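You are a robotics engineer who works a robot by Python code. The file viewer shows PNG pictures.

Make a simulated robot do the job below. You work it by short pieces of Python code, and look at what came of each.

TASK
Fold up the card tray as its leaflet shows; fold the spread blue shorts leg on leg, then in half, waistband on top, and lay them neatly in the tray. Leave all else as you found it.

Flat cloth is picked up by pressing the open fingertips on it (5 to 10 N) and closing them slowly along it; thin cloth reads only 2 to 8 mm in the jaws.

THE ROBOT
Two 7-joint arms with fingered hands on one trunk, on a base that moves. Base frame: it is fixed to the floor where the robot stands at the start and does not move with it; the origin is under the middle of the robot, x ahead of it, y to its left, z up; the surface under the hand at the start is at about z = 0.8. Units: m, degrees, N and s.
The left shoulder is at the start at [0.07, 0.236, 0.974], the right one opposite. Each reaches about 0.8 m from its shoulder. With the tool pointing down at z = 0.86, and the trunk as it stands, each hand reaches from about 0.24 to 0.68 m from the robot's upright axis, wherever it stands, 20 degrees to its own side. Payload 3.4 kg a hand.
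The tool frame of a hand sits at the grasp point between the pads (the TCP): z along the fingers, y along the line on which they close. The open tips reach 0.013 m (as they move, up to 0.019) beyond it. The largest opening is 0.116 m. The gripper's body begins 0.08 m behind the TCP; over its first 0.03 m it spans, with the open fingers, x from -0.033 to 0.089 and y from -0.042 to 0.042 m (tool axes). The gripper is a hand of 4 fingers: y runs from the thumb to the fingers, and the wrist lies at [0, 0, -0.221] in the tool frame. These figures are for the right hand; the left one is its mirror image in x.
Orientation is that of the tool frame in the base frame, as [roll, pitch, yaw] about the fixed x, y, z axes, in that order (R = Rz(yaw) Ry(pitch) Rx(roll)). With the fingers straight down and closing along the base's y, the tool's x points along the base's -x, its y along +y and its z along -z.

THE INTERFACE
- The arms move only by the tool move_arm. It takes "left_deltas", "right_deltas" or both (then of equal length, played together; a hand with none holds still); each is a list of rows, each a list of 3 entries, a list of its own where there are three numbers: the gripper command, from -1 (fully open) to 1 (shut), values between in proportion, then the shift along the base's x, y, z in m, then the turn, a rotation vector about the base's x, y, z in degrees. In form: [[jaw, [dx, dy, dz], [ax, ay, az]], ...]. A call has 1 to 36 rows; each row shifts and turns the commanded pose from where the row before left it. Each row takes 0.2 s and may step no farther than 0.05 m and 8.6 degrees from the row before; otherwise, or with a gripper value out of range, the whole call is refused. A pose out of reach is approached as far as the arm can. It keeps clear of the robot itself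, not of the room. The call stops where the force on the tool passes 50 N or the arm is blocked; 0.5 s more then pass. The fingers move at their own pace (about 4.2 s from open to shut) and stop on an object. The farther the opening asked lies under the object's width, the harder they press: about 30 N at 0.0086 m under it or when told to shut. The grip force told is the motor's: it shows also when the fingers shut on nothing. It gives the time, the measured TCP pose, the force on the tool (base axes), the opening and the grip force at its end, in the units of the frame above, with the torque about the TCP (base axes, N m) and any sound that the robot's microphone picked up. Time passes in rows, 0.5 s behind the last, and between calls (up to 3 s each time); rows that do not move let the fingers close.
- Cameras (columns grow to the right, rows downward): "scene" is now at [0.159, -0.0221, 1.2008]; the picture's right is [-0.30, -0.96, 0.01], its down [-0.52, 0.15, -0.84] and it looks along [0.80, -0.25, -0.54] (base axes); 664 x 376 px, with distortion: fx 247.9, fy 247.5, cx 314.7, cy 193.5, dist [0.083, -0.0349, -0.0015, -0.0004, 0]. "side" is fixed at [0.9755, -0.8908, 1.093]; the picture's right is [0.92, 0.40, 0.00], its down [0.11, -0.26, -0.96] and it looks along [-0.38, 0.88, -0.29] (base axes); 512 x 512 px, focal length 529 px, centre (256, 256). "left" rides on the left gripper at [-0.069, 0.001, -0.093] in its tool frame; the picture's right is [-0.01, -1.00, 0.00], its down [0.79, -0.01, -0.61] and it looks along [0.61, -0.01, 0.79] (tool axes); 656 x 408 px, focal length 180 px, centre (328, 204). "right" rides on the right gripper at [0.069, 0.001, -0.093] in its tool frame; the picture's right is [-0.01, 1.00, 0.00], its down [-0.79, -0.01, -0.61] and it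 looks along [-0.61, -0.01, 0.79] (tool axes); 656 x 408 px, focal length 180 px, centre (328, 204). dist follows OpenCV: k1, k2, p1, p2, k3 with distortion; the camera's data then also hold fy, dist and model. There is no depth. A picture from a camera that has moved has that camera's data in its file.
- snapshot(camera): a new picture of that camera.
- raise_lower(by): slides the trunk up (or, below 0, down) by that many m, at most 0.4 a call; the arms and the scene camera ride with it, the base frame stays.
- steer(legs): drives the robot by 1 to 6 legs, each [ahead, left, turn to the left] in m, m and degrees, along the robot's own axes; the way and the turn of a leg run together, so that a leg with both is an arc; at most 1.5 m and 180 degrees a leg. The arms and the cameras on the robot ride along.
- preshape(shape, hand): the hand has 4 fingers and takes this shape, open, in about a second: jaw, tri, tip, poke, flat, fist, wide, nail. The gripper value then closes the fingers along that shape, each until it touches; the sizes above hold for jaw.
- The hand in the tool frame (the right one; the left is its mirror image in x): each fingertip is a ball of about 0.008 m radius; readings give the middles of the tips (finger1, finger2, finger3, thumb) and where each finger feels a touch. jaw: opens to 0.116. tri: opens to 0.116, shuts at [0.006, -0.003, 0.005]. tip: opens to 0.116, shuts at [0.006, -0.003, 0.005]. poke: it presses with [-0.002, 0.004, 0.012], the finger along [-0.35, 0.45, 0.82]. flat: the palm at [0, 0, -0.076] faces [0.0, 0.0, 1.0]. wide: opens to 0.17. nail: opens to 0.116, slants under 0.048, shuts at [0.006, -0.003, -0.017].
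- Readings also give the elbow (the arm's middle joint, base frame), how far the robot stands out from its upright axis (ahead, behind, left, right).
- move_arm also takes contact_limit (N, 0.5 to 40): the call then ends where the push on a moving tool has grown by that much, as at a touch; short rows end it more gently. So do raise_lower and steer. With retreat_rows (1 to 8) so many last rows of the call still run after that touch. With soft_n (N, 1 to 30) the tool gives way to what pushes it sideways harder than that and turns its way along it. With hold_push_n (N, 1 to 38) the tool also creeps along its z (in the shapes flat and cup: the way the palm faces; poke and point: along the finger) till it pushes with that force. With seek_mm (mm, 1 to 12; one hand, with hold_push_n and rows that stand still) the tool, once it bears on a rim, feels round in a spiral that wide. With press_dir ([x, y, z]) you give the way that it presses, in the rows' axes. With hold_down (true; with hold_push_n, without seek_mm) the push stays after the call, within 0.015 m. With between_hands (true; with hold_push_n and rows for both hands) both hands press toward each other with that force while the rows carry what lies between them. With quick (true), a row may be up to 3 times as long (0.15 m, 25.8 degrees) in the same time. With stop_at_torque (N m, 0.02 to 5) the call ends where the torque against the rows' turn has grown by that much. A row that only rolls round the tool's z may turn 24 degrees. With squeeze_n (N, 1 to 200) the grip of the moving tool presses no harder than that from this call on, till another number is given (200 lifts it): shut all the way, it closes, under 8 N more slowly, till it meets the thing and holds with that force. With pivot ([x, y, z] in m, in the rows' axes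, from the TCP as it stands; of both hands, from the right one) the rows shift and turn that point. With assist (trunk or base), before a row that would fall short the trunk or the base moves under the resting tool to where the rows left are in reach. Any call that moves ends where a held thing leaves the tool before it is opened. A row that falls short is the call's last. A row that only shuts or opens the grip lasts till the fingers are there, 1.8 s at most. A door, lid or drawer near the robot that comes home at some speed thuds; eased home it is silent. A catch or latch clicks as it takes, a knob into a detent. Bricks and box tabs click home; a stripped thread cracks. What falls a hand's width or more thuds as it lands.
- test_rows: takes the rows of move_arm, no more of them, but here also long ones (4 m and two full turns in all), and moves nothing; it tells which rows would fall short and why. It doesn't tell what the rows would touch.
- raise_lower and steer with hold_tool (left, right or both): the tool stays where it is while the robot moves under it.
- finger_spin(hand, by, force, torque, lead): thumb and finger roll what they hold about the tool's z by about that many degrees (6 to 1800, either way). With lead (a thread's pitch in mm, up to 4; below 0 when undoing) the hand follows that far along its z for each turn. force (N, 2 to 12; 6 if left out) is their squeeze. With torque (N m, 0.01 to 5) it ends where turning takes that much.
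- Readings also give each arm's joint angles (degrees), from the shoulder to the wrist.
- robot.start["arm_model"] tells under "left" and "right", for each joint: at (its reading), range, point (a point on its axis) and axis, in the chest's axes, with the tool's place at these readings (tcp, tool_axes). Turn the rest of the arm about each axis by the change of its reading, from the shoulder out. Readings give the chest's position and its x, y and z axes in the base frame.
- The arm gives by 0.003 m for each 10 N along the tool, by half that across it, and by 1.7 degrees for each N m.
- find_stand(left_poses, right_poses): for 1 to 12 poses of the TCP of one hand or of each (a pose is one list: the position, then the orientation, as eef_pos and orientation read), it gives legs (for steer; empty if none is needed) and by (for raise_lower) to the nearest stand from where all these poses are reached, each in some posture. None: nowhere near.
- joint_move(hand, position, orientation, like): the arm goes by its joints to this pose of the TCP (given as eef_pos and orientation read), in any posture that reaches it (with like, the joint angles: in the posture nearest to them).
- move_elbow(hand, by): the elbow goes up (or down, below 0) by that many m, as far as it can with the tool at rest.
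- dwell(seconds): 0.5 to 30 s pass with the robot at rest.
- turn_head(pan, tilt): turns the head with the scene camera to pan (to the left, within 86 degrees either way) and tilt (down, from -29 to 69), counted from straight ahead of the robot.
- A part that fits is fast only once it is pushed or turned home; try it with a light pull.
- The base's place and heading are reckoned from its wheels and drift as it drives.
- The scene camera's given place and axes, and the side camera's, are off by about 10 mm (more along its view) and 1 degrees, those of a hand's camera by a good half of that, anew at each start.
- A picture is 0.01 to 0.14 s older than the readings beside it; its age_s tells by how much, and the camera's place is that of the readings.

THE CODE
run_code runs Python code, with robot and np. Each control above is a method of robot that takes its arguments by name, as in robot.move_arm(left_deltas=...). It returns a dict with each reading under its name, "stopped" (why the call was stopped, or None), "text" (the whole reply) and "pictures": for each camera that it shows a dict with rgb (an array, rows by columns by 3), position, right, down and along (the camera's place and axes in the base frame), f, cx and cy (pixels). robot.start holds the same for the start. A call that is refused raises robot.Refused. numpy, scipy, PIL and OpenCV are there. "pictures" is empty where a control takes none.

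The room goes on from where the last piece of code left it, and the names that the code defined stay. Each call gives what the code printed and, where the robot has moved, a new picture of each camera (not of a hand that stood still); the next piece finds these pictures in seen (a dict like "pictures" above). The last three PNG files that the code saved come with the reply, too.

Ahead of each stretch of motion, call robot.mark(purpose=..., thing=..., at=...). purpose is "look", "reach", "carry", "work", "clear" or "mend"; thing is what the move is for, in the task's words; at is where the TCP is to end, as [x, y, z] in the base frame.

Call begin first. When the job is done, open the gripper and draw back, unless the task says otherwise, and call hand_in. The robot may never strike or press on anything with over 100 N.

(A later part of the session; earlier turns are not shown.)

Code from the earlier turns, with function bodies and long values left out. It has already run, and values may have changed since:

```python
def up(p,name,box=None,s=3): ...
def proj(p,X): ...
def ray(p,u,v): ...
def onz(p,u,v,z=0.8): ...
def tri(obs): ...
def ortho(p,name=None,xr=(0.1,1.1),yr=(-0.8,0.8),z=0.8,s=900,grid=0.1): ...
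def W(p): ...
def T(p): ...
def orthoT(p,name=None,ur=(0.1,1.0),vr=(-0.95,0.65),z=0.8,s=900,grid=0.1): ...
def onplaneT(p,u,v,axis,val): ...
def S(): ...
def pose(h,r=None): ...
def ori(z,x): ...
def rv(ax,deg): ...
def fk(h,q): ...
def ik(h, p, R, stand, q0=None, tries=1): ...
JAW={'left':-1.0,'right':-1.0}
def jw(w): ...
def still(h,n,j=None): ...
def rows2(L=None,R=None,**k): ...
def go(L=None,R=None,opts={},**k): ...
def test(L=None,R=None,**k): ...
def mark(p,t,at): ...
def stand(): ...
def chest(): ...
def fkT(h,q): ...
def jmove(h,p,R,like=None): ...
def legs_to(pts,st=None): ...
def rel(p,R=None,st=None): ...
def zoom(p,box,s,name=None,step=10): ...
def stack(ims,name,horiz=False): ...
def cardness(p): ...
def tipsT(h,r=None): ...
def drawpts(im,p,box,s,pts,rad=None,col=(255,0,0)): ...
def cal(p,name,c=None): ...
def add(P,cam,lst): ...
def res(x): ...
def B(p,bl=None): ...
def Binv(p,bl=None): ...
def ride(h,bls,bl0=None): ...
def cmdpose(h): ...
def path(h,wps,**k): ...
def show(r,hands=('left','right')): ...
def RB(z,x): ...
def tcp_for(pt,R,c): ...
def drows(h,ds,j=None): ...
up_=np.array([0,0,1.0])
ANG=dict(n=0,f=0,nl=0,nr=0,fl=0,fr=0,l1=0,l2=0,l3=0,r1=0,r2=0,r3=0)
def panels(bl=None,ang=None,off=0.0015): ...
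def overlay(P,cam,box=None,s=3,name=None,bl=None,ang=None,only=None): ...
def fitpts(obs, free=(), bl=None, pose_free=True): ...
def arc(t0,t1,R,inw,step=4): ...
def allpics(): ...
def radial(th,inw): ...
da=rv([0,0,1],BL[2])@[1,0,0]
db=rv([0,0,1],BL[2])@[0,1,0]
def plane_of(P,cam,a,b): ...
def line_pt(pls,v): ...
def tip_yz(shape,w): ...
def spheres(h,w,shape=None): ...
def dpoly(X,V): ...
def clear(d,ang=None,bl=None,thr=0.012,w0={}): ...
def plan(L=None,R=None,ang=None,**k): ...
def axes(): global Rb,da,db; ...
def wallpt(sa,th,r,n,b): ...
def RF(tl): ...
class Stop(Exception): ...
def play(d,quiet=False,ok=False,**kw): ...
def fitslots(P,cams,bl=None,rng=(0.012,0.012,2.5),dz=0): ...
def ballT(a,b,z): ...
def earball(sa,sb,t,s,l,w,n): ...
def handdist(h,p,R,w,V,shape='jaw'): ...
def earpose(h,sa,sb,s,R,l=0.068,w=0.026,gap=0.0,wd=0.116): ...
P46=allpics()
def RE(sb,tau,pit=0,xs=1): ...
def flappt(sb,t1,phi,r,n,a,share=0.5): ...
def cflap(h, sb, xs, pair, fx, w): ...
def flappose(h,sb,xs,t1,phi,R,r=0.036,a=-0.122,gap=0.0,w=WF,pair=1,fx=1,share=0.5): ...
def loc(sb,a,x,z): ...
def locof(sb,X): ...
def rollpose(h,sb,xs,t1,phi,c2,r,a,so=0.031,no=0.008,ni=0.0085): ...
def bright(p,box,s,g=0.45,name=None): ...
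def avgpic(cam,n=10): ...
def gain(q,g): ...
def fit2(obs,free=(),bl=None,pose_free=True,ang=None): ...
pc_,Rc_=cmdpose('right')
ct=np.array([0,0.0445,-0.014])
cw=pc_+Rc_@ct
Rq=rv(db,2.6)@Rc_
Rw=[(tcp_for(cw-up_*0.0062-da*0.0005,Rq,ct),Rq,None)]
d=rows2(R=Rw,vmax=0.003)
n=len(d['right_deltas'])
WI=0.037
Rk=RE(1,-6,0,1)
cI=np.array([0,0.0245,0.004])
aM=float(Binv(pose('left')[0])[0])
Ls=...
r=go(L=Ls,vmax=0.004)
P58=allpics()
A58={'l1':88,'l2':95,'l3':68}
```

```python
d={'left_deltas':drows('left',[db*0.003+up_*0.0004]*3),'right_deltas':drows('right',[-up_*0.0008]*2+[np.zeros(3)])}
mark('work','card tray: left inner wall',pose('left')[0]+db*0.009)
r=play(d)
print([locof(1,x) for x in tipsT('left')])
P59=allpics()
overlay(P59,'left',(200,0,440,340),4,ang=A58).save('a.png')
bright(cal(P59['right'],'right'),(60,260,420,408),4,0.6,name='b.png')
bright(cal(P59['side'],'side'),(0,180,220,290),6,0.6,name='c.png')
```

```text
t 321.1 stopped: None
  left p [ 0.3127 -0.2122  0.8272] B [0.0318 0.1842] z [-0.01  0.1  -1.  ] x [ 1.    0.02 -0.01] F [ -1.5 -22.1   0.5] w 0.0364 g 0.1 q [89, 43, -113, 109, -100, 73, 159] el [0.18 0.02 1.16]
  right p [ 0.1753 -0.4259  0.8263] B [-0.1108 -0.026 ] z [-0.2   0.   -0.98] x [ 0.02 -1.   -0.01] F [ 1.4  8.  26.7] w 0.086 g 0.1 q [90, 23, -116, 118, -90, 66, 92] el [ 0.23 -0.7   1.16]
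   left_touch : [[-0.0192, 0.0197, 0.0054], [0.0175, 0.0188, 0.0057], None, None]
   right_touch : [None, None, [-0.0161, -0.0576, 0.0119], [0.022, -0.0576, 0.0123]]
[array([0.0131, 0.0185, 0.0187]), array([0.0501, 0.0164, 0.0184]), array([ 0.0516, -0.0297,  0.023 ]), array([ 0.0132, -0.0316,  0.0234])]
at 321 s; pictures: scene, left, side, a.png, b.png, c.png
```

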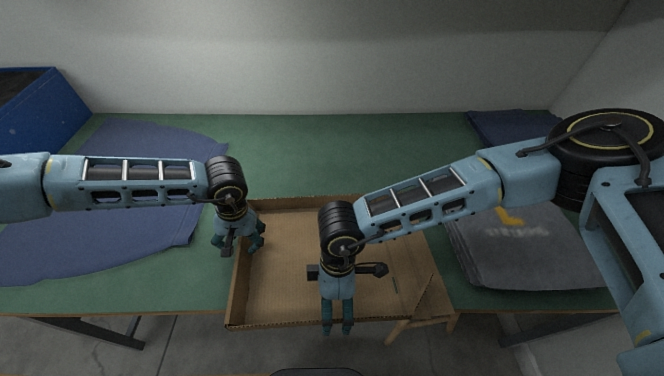

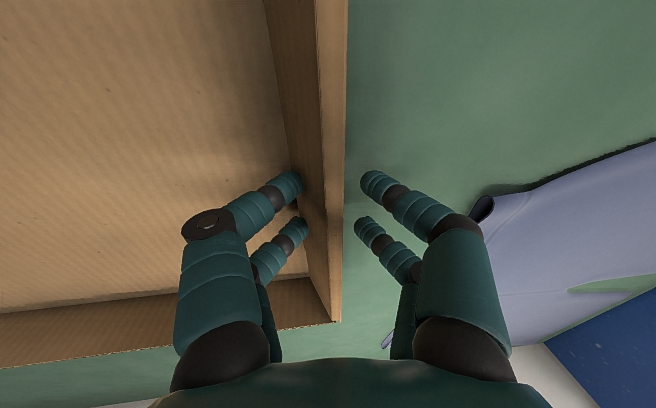

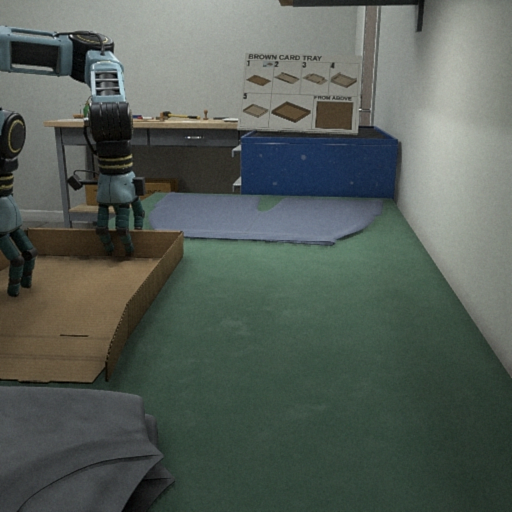

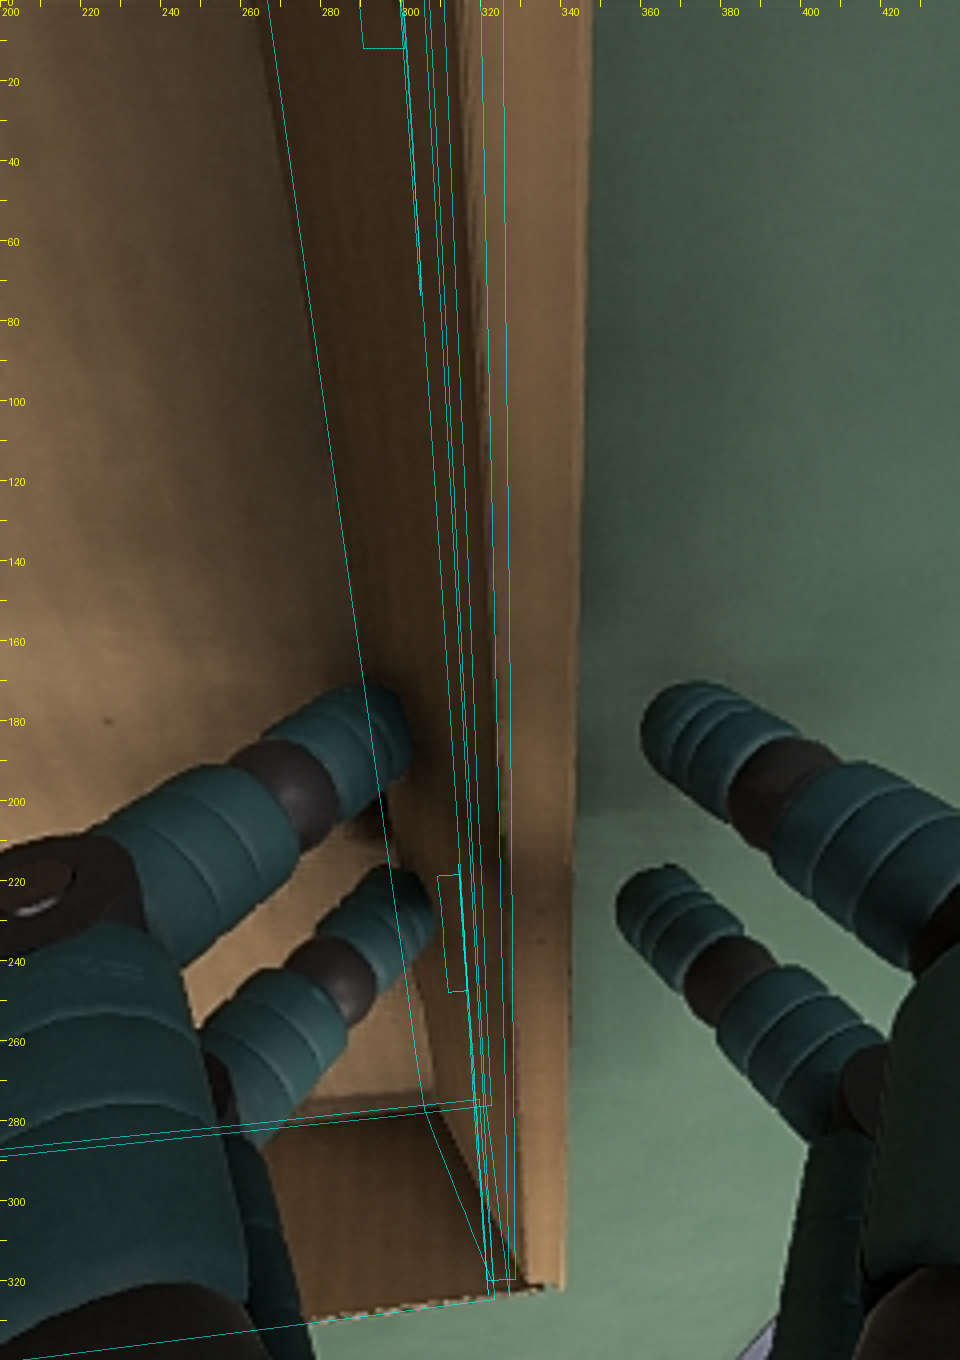

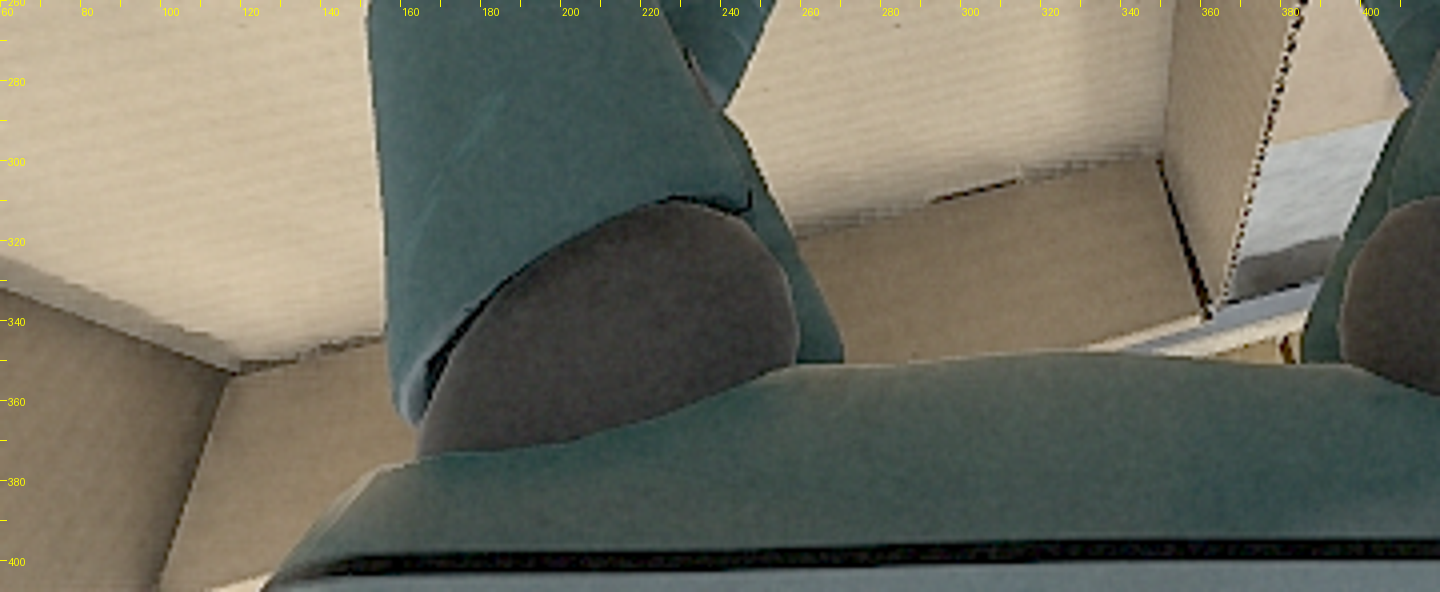

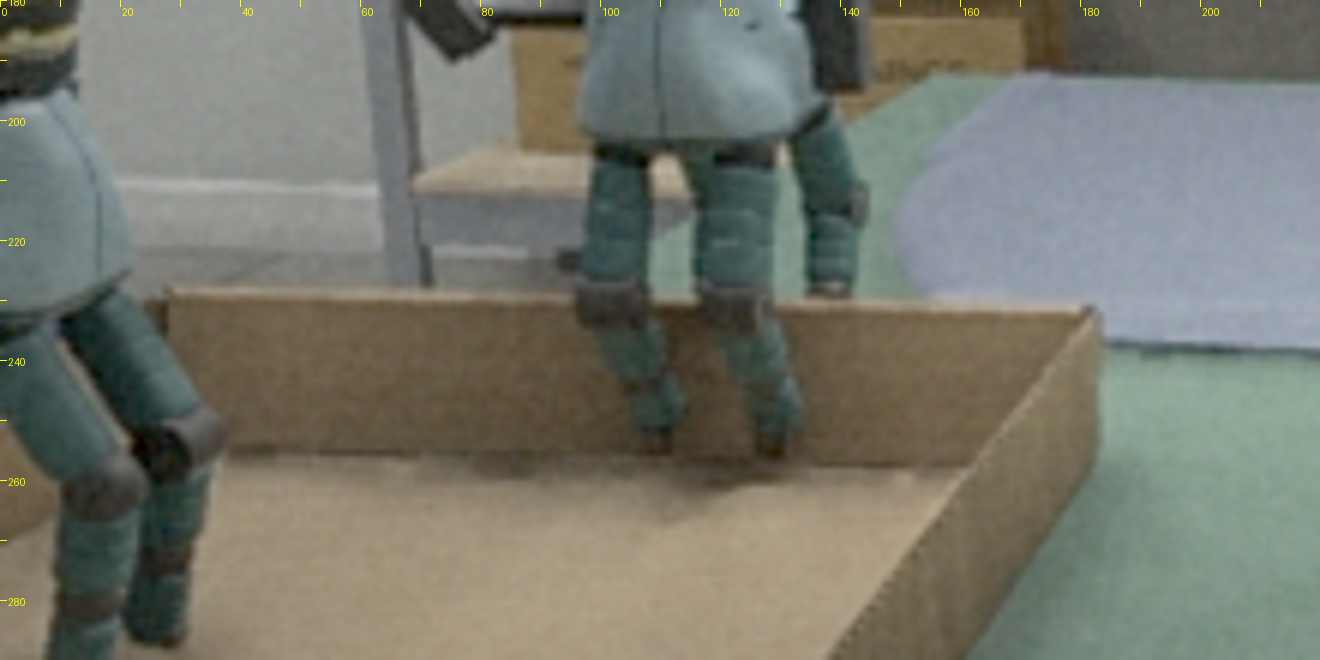

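```python
bl46=np.array([0.2745,-0.4028,0.1015])
flat={'l1':0,'l2':0,'l3':0,'nl':88,'fl':-7,'f':76,'n':85}
overlay(P46,'left',(255,130,325,165),16,bl=bl46,ang=flat,only=['l3']).save('a.png')
ql=avgpic('left',6);zoom(gain(ql,1.6),(250,150,370,330),7,'b.png')
obs=[(P59,'scene','r3',3,459.5,312.5,1),(P59,'scene','slot-1-1','c',396,285,1),(P59,'scene','base',3,229,329.5,-1),
 (P59,'left','f',(2,3,None),100,353.5,1),(P59,'left','f',(2,3,None),300,327,1),(P59,'left','f',(0,1,None),60,307,1),(P59,'left','f',(0,1,None),290,279,1),
 (P59,'left','l3',2,309,278,-1),(P59,'left','l3',(2,3,None),263.5,4,-1),(P59,'left','l1',(2,3,None),348,4,-1),(P59,'left','l1',2,341.5,322,-1),(P59,'left','l3',(0,1,None),316,4,-1),
 (P59,'right','n',(0,1,None),353,262,1),(P59,'right','n',(2,3,None),384,262,1),
 (P59,'right','l3',3,349,300,-1),(P59,'right','l3',2,117,354,-1)]
b,g=fit2(obs,free=('l1','l2','l3','n','f'),ang={'l1':88,'l2':95,'l3':60})
overlay(P59,'scene',(150,170,500,376),4,bl=b,ang=g).save('c.png')
```

```text
fit [ 0.2873 -0.3927  2.8258] {'l1': 86.0, 'l2': 102.3, 'l3': 58.6, 'n': 84.5, 'f': 83.0} res [-4.   1.2 -0.6  0.3  4.2  1.3  0.4 -0.   1.3  1.4  0.3 -0.7 -0.2 -1.3
 -0.5 -1.4 -1.2 -0.5 -0.  -0.9 -1.1 -1.1  0.8]
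at 321 s; pictures: a.png, b.png, c.png
```

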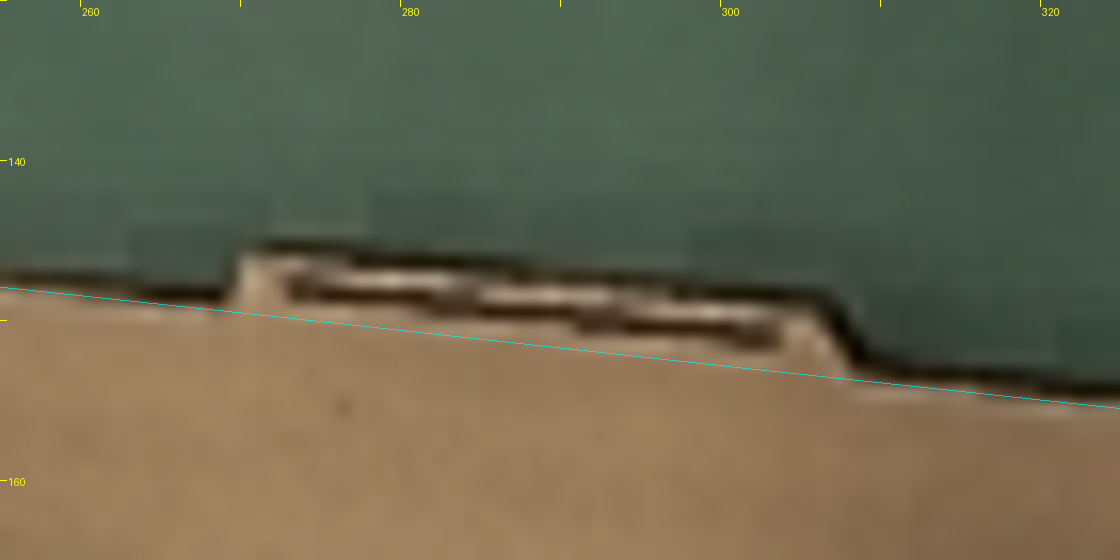

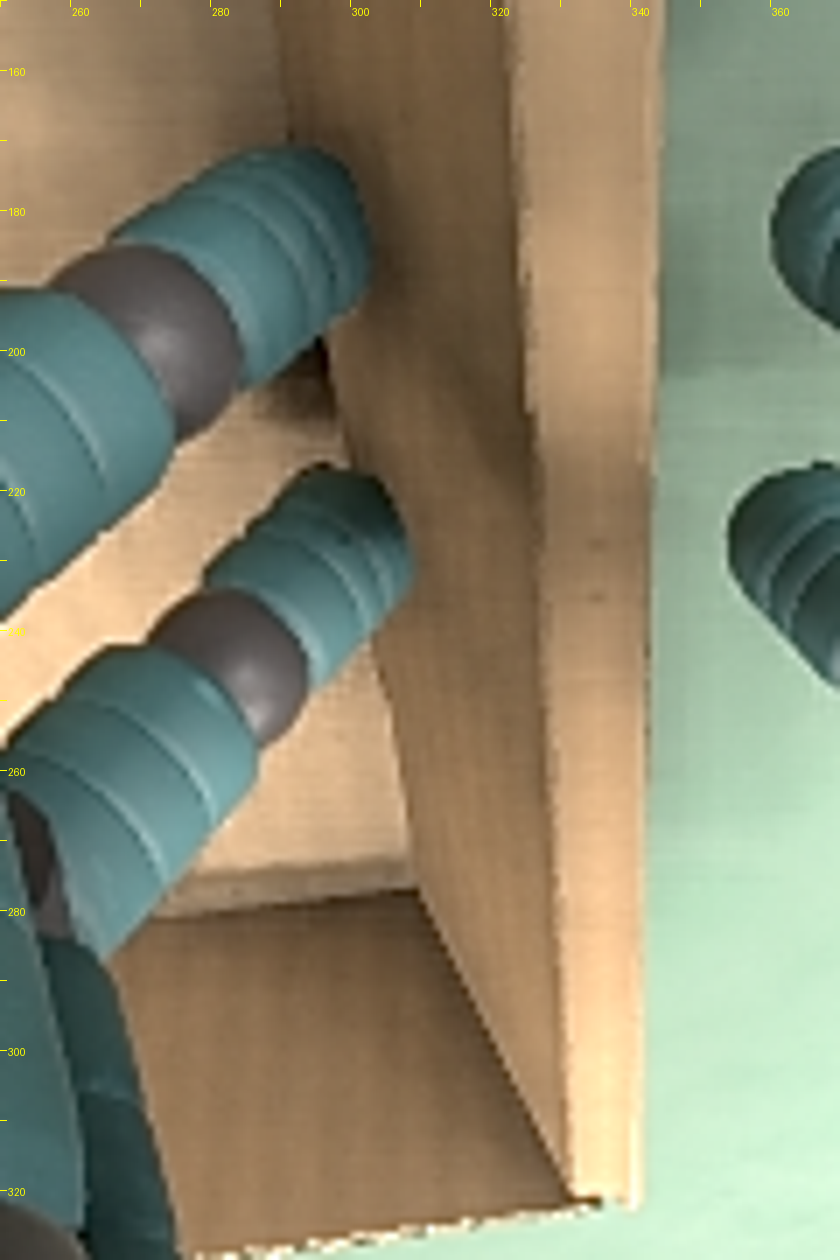

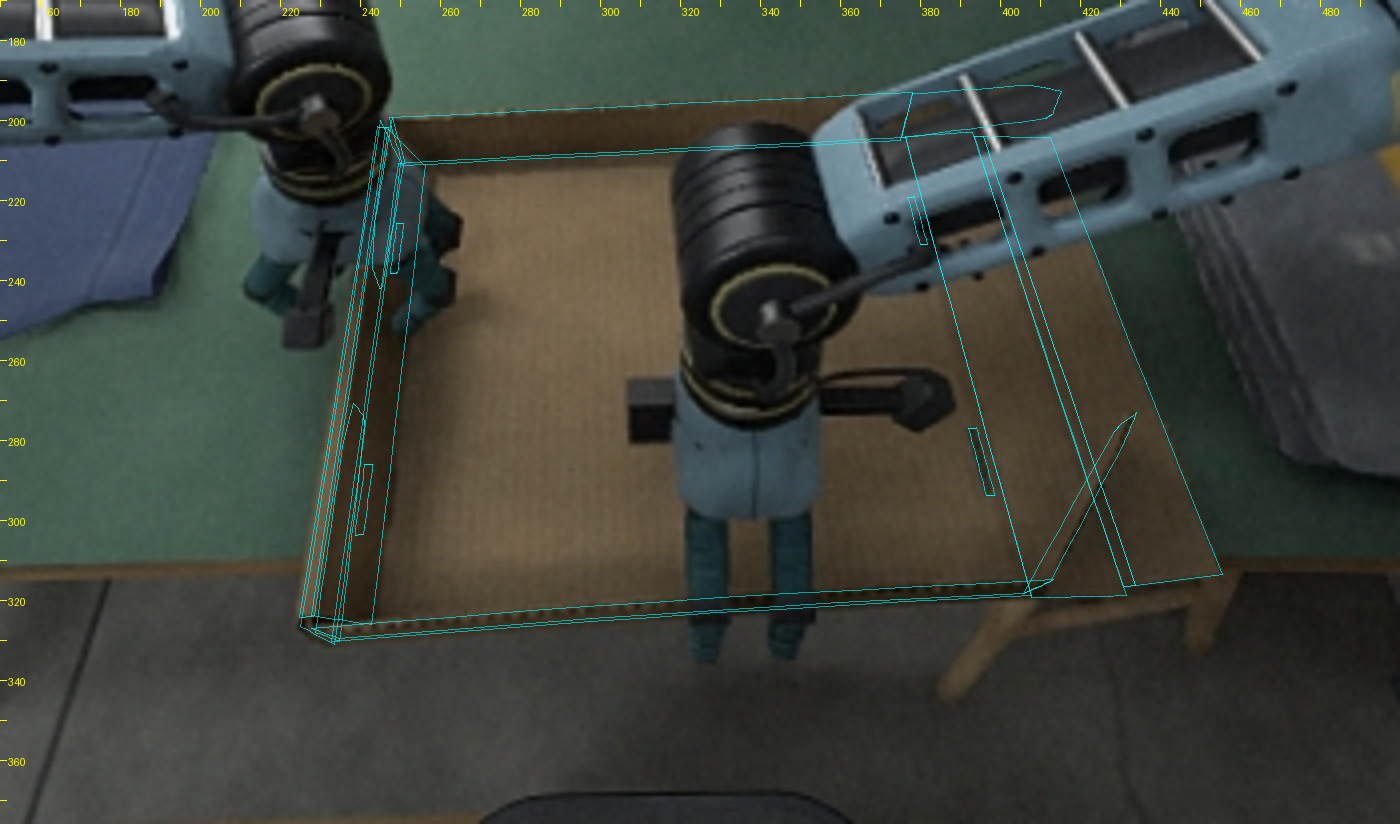

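```python
obs=obs[3:]+[(P59,'scene','r3',3,455.5,313,1),(P59,'scene','slot-1-1','c',396,285,1)]
b,g=fit2(obs,free=('l1','l2','l3','n','f'),ang={'l1':88,'l2':95,'l3':60})
BL=np.array(b);axes();ANG.update(g)
print([locof(1,x) for x in tipsT('left')],locof(1,pose('left')[0]))
rows=[[jw(w),W(-db*0.0034).tolist(),W(up_*0.7).tolist()] for w in (0.0315,0.0265,0.0215)]
mark('work','card tray: left inner wall',pose('left')[0]-db*0.005)
r=play({'left_deltas':rows},squeeze_n=200)
print([locof(1,x) for x in tipsT('left')])
```

```text
fit [ 0.2876 -0.3929  2.9247] {'l1': 85.7, 'l2': 102.4, 'l3': 58.7, 'n': 84.2, 'f': 83.2} res [ 0.4 -0.1  1.2  1.4  0.6 -0.7 -0.1 -1.2 -0.1 -1.5 -1.2 -0.6 -0.  -0.9
 -1.1 -0.9  0.9  0.1  0.3 -0.5 -0. ]
[array([0.015 , 0.023 , 0.0187]), array([0.052 , 0.0219, 0.0184]), array([ 0.0547, -0.0242,  0.023 ]), array([ 0.0163, -0.027 ,  0.0234])] [ 0.0344 -0.0012  0.0252]
t 322.5 stopped: None
  left p [ 0.3132 -0.2154  0.8266] B [0.0347 0.176 ] z [-0.01  0.1  -0.99] x [1.   0.06 0.  ] F [-3.1 -5.7  2.2] w 0.0303 g 4.4 q [89, 42, -112, 109, -101, 74, 162] el [0.19 0.01 1.16]
   left_touch : [[-0.019, 0.0157, 0.0072], [0.0187, 0.0169, 0.007], None, None]
   right_touch : [None, None, [-0.0185, -0.0561, 0.0118], [0.0173, -0.0565, 0.0119]]
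[array([0.0152, 0.0235, 0.0195]), array([0.0537, 0.0234, 0.0178]), array([ 0.0543, -0.0155,  0.0227]), array([ 0.0159, -0.0186,  0.0223])]
at 323 s; pictures: scene, left, side
```

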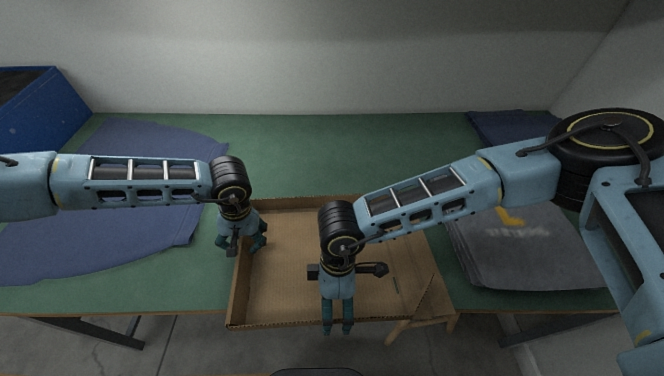

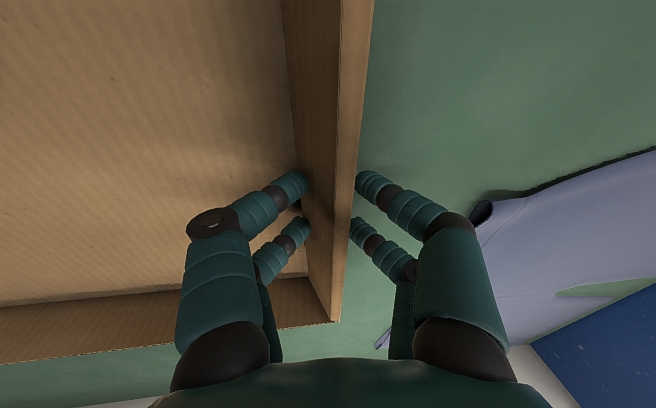

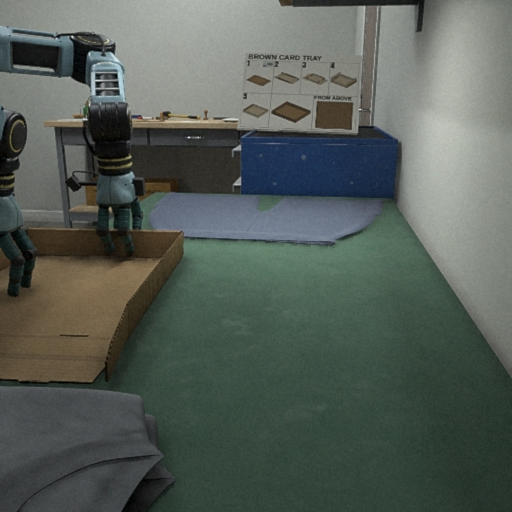

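```python
r=robot.move_arm(left_deltas=still('left',6,1.0),squeeze_n=200);JAW['left']=1.0;show(r,['left','right'])
print([locof(1,x) for x in tipsT('left')])
P60=allpics()
overlay(P60,'left',(200,0,440,340),4).save('a.png')
bright(cal(P60['right'],'right'),(60,260,420,408),4,0.6,name='b.png')
```

```text
t 331.1 stopped: None
  left p [ 0.3131 -0.2154  0.8269] B [0.0346 0.176 ] z [-0.01  0.1  -0.99] x [ 1.    0.06 -0.  ] F [-2.6 -6.5  1.1] w 0.0303 g 4.9 q [89, 42, -112, 109, -101, 74, 162] el [0.19 0.01 1.16]
  right p [ 0.1759 -0.425   0.8261] B [-0.1131 -0.0264] z [-0.2  -0.   -0.98] x [ 0.02 -1.    0.  ] F [ 2.8  4.2 25.8] w 0.0853 g 0.0 q [90, 23, -116, 118, -90, 66, 92] el [ 0.23 -0.7   1.16]
   left_mean force : [-1.03, -6.93, 1.12]
   left_touch : [[-0.0185, 0.0167, 0.007], [0.0189, 0.017, 0.0073], None, None]
   right_mean force : [3.25, 6.16, 26.1]
   right_touch : [None, None, [-0.0188, -0.0577, 0.0115], [0.0193, -0.057, 0.0116]]
[array([0.016 , 0.0237, 0.0187]), array([0.0536, 0.0233, 0.018 ]), array([ 0.0542, -0.0156,  0.023 ]), array([ 0.0158, -0.0187,  0.0227])]
at 333 s; pictures: scene, side, a.png, b.png
```

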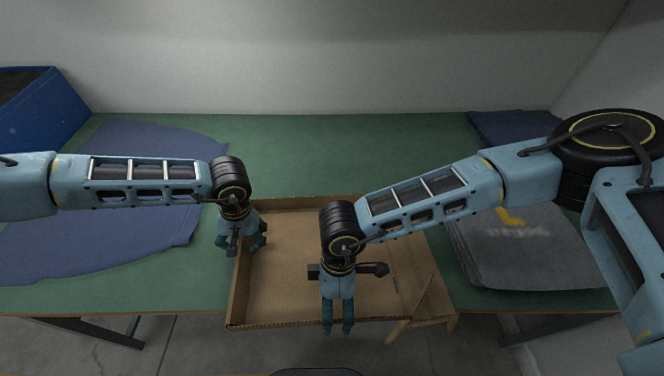

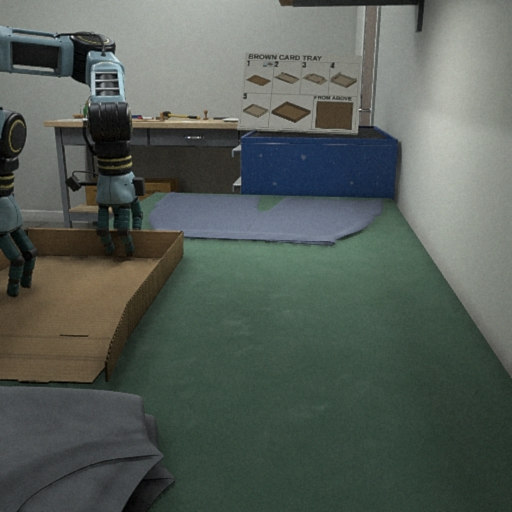

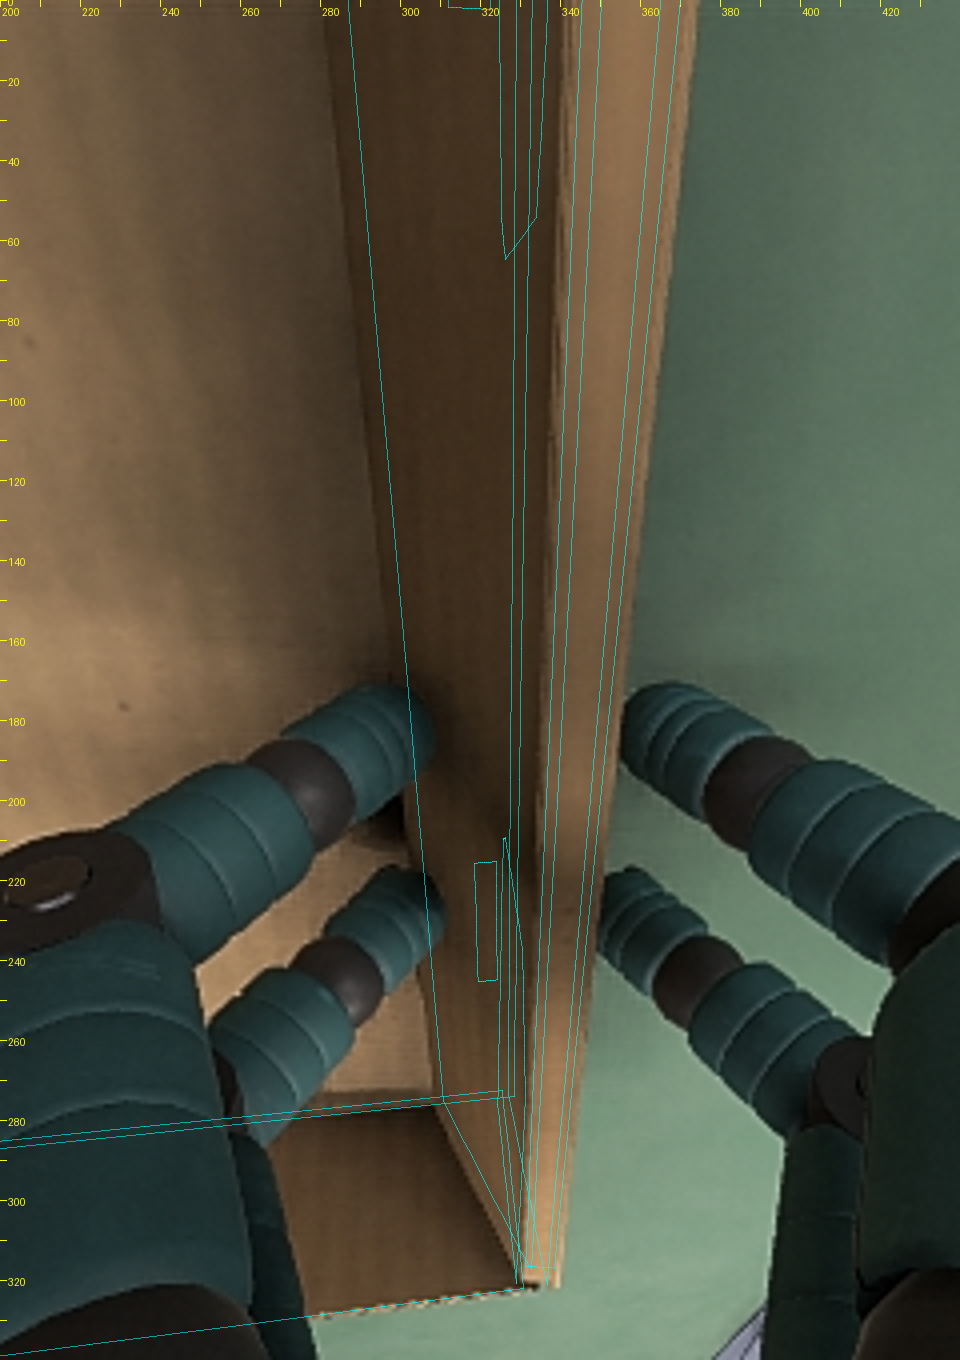

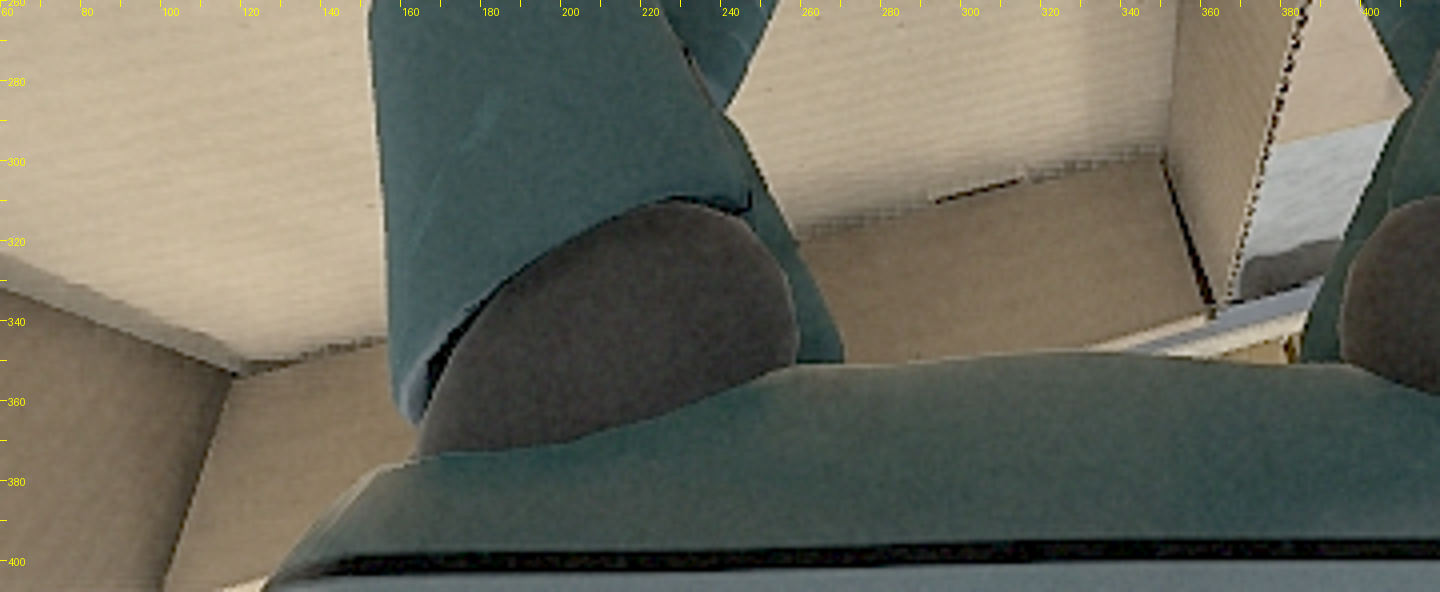

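```python
r=play({'left_deltas':drows('left',[-db*0.0022]*2+[np.zeros(3)]*2,1.0)},ok=True) if False else robot.move_arm(left_deltas=drows('left',[-db*0.0022]*2+[np.zeros(3)]*3,1.0))
show(r,['left','right'])
print([locof(1,x) for x in tipsT('left')])
P61=allpics()
overlay(P61,'left',(200,0,440,340),4).save('a.png')
```

```text
t 336.2 stopped: None
  left p [ 0.3136 -0.2192  0.827 ] B [0.0349 0.1722] z [-0.01  0.11 -0.99] x [1.   0.06 0.  ] F [-2.9 -3.7  2.3] w 0.0296 g 4.4 q [89, 41, -112, 108, -101, 74, 163] el [0.19 0.01 1.16]
  right p [ 0.1765 -0.4257  0.8261] B [-0.1126 -0.0271] z [-0.2  -0.   -0.98] x [ 0.01 -1.   -0.  ] F [ 4.4  2.3 26.2] w 0.0847 g 0.0 q [90, 23, -116, 118, -90, 66, 92] el [ 0.23 -0.71  1.16]
   left_mean force : [-1.39, -4.54, 1.74]
   left_touch : [[-0.0188, 0.0149, 0.0066], [0.0188, 0.0149, 0.0071], None, None]
   right_mean force : [3.36, 3.6, 26.19]
   right_touch : [None, None, [-0.0183, -0.0569, 0.0115], [0.0204, -0.0558, 0.012]]
[array([0.0159, 0.0256, 0.0201]), array([0.0537, 0.0244, 0.0198]), array([ 0.0545, -0.0117,  0.0231]), array([ 0.0161, -0.0148,  0.0228])]
at 338 s; pictures: scene, left, side, a.png
```

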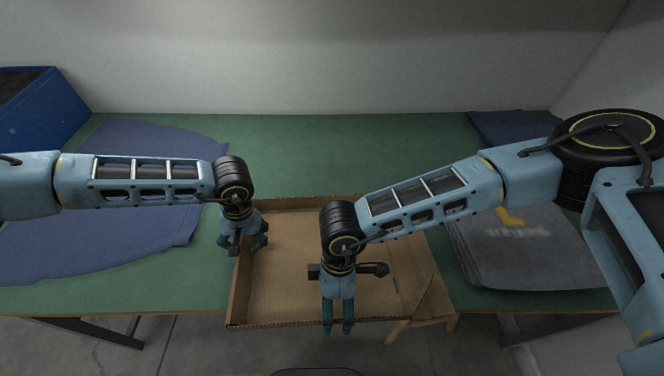

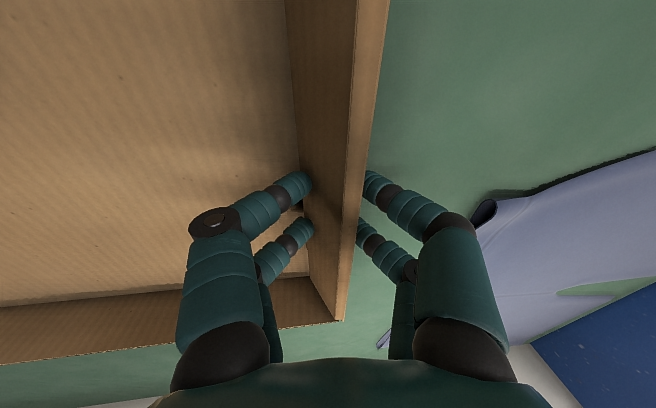

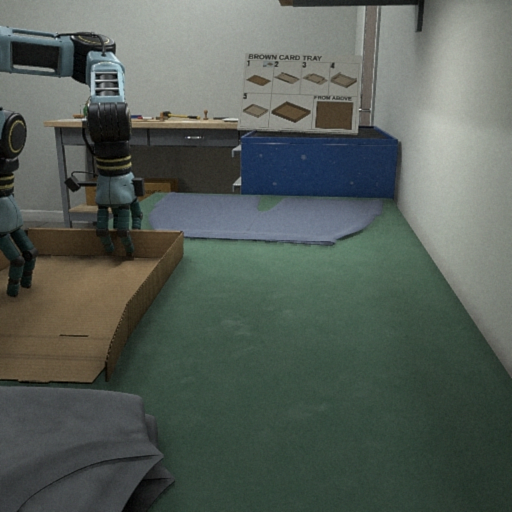

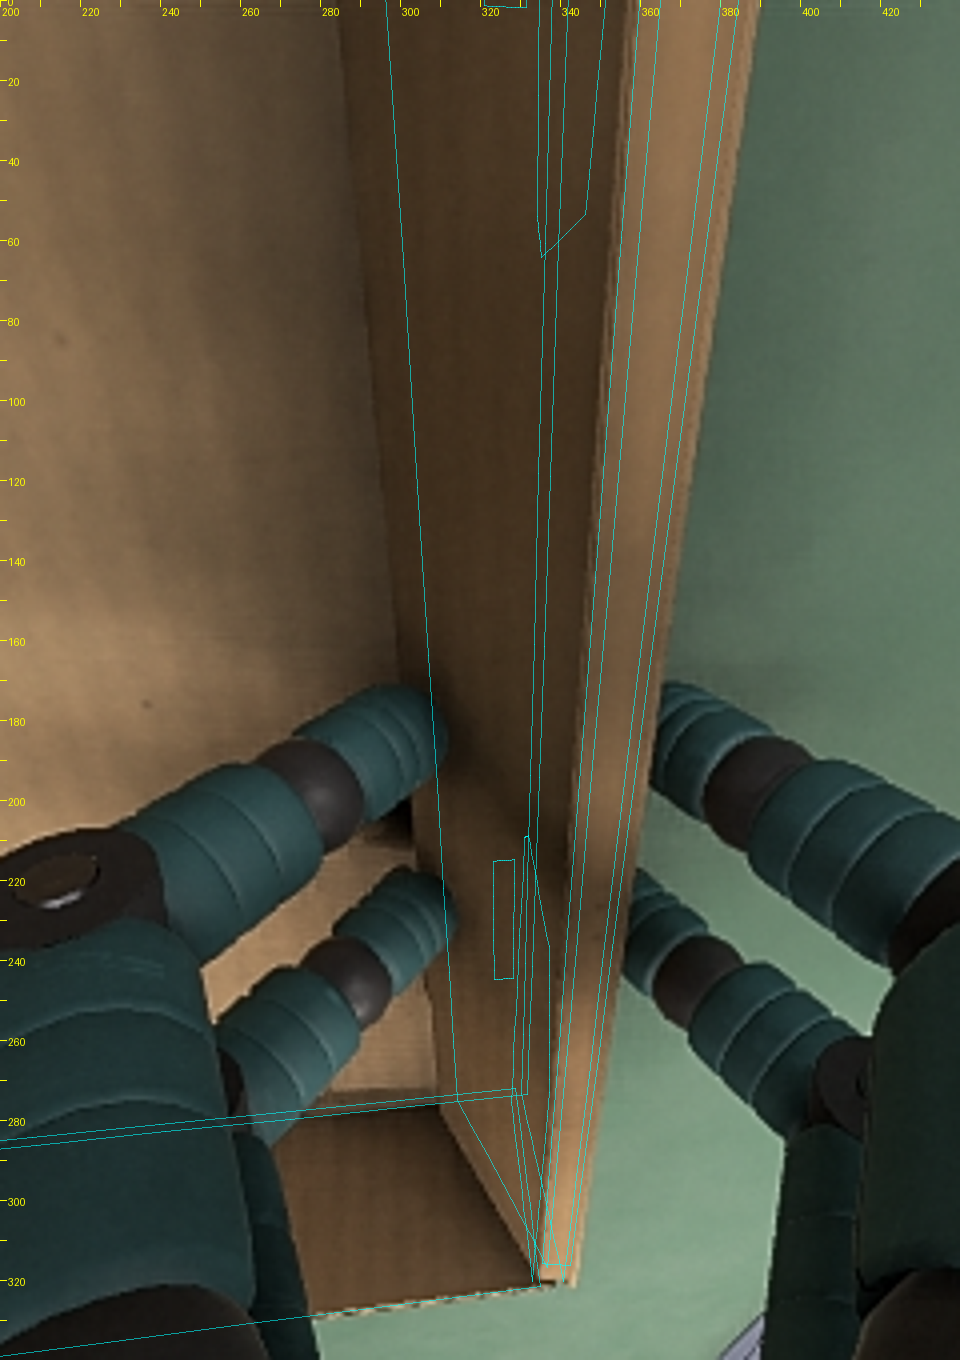

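```python
aM=float(Binv(pose('left')[0])[0]);R0=RF(0)
pR,RRc=pose('right')
Rw=[(pR+up_*0.034-da*0.001,RRc,None),(B([-0.065,-0.018,0.86]),RF(10),None),(B([0.02,0.004,0.838]),RF(1),None),(B([aM,0.008,0.82]),R0,None)]
d=plan(R=Rw,vmax=0.022)
mark('reach','card tray: hold floor',Rw[-1][0])
r=play(d)
show(r,['left']);print([locof(1,x) for x in tipsT('left')])
P62=allpics()
overlay(P62,'left',(200,0,440,340),4).save('a.png')
overlay(P62,'right',None,2).save('b.png')
```

```text
11 rows: ['every row is in reach']
  near ('right', 'base') min -3.0 mm at row 1 of 11, end 4.5
  near ('right', 'n') min 2.1 mm at row 1 of 11, end 116.8
  near ('right', 'table') min -0.0 mm at row 1 of 11, end 7.5
t 343.8 stopped: None
  right p [ 0.3198 -0.3841  0.8197] B [0.0326 0.0072] z [-0.05 -0.   -1.  ] x [ 0.05 -1.    0.  ] F [0.2 0.2 0.6] w 0.0867 g 0.1 q [88, 12, -112, 88, -89, 69, 74] el [ 0.24 -0.65  1.15]
   left_touch : [[-0.019, 0.0136, 0.007], [0.02, 0.0143, 0.0074], [0.018, -0.0119, 0.0012], None]
t 343.8 stopped: None
  left p [ 0.3153 -0.2183  0.8269] B [0.0367 0.1729] z [-0.    0.11 -0.99] x [1.   0.06 0.  ] F [ 0.3 -1.9  2.8] w 0.0296 g 5.0 q [89, 41, -112, 109, -101, 74, 163] el [0.19 0.01 1.16]
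   left_touch : [[-0.019, 0.0136, 0.007], [0.02, 0.0143, 0.0074], [0.018, -0.0119, 0.0012], None]
[array([0.0179, 0.0237, 0.0193]), array([0.0557, 0.0242, 0.0197]), array([ 0.0556, -0.0145,  0.0234]), array([ 0.0178, -0.0155,  0.0227])]
at 346 s; pictures: scene, right, side, a.png, b.png
```

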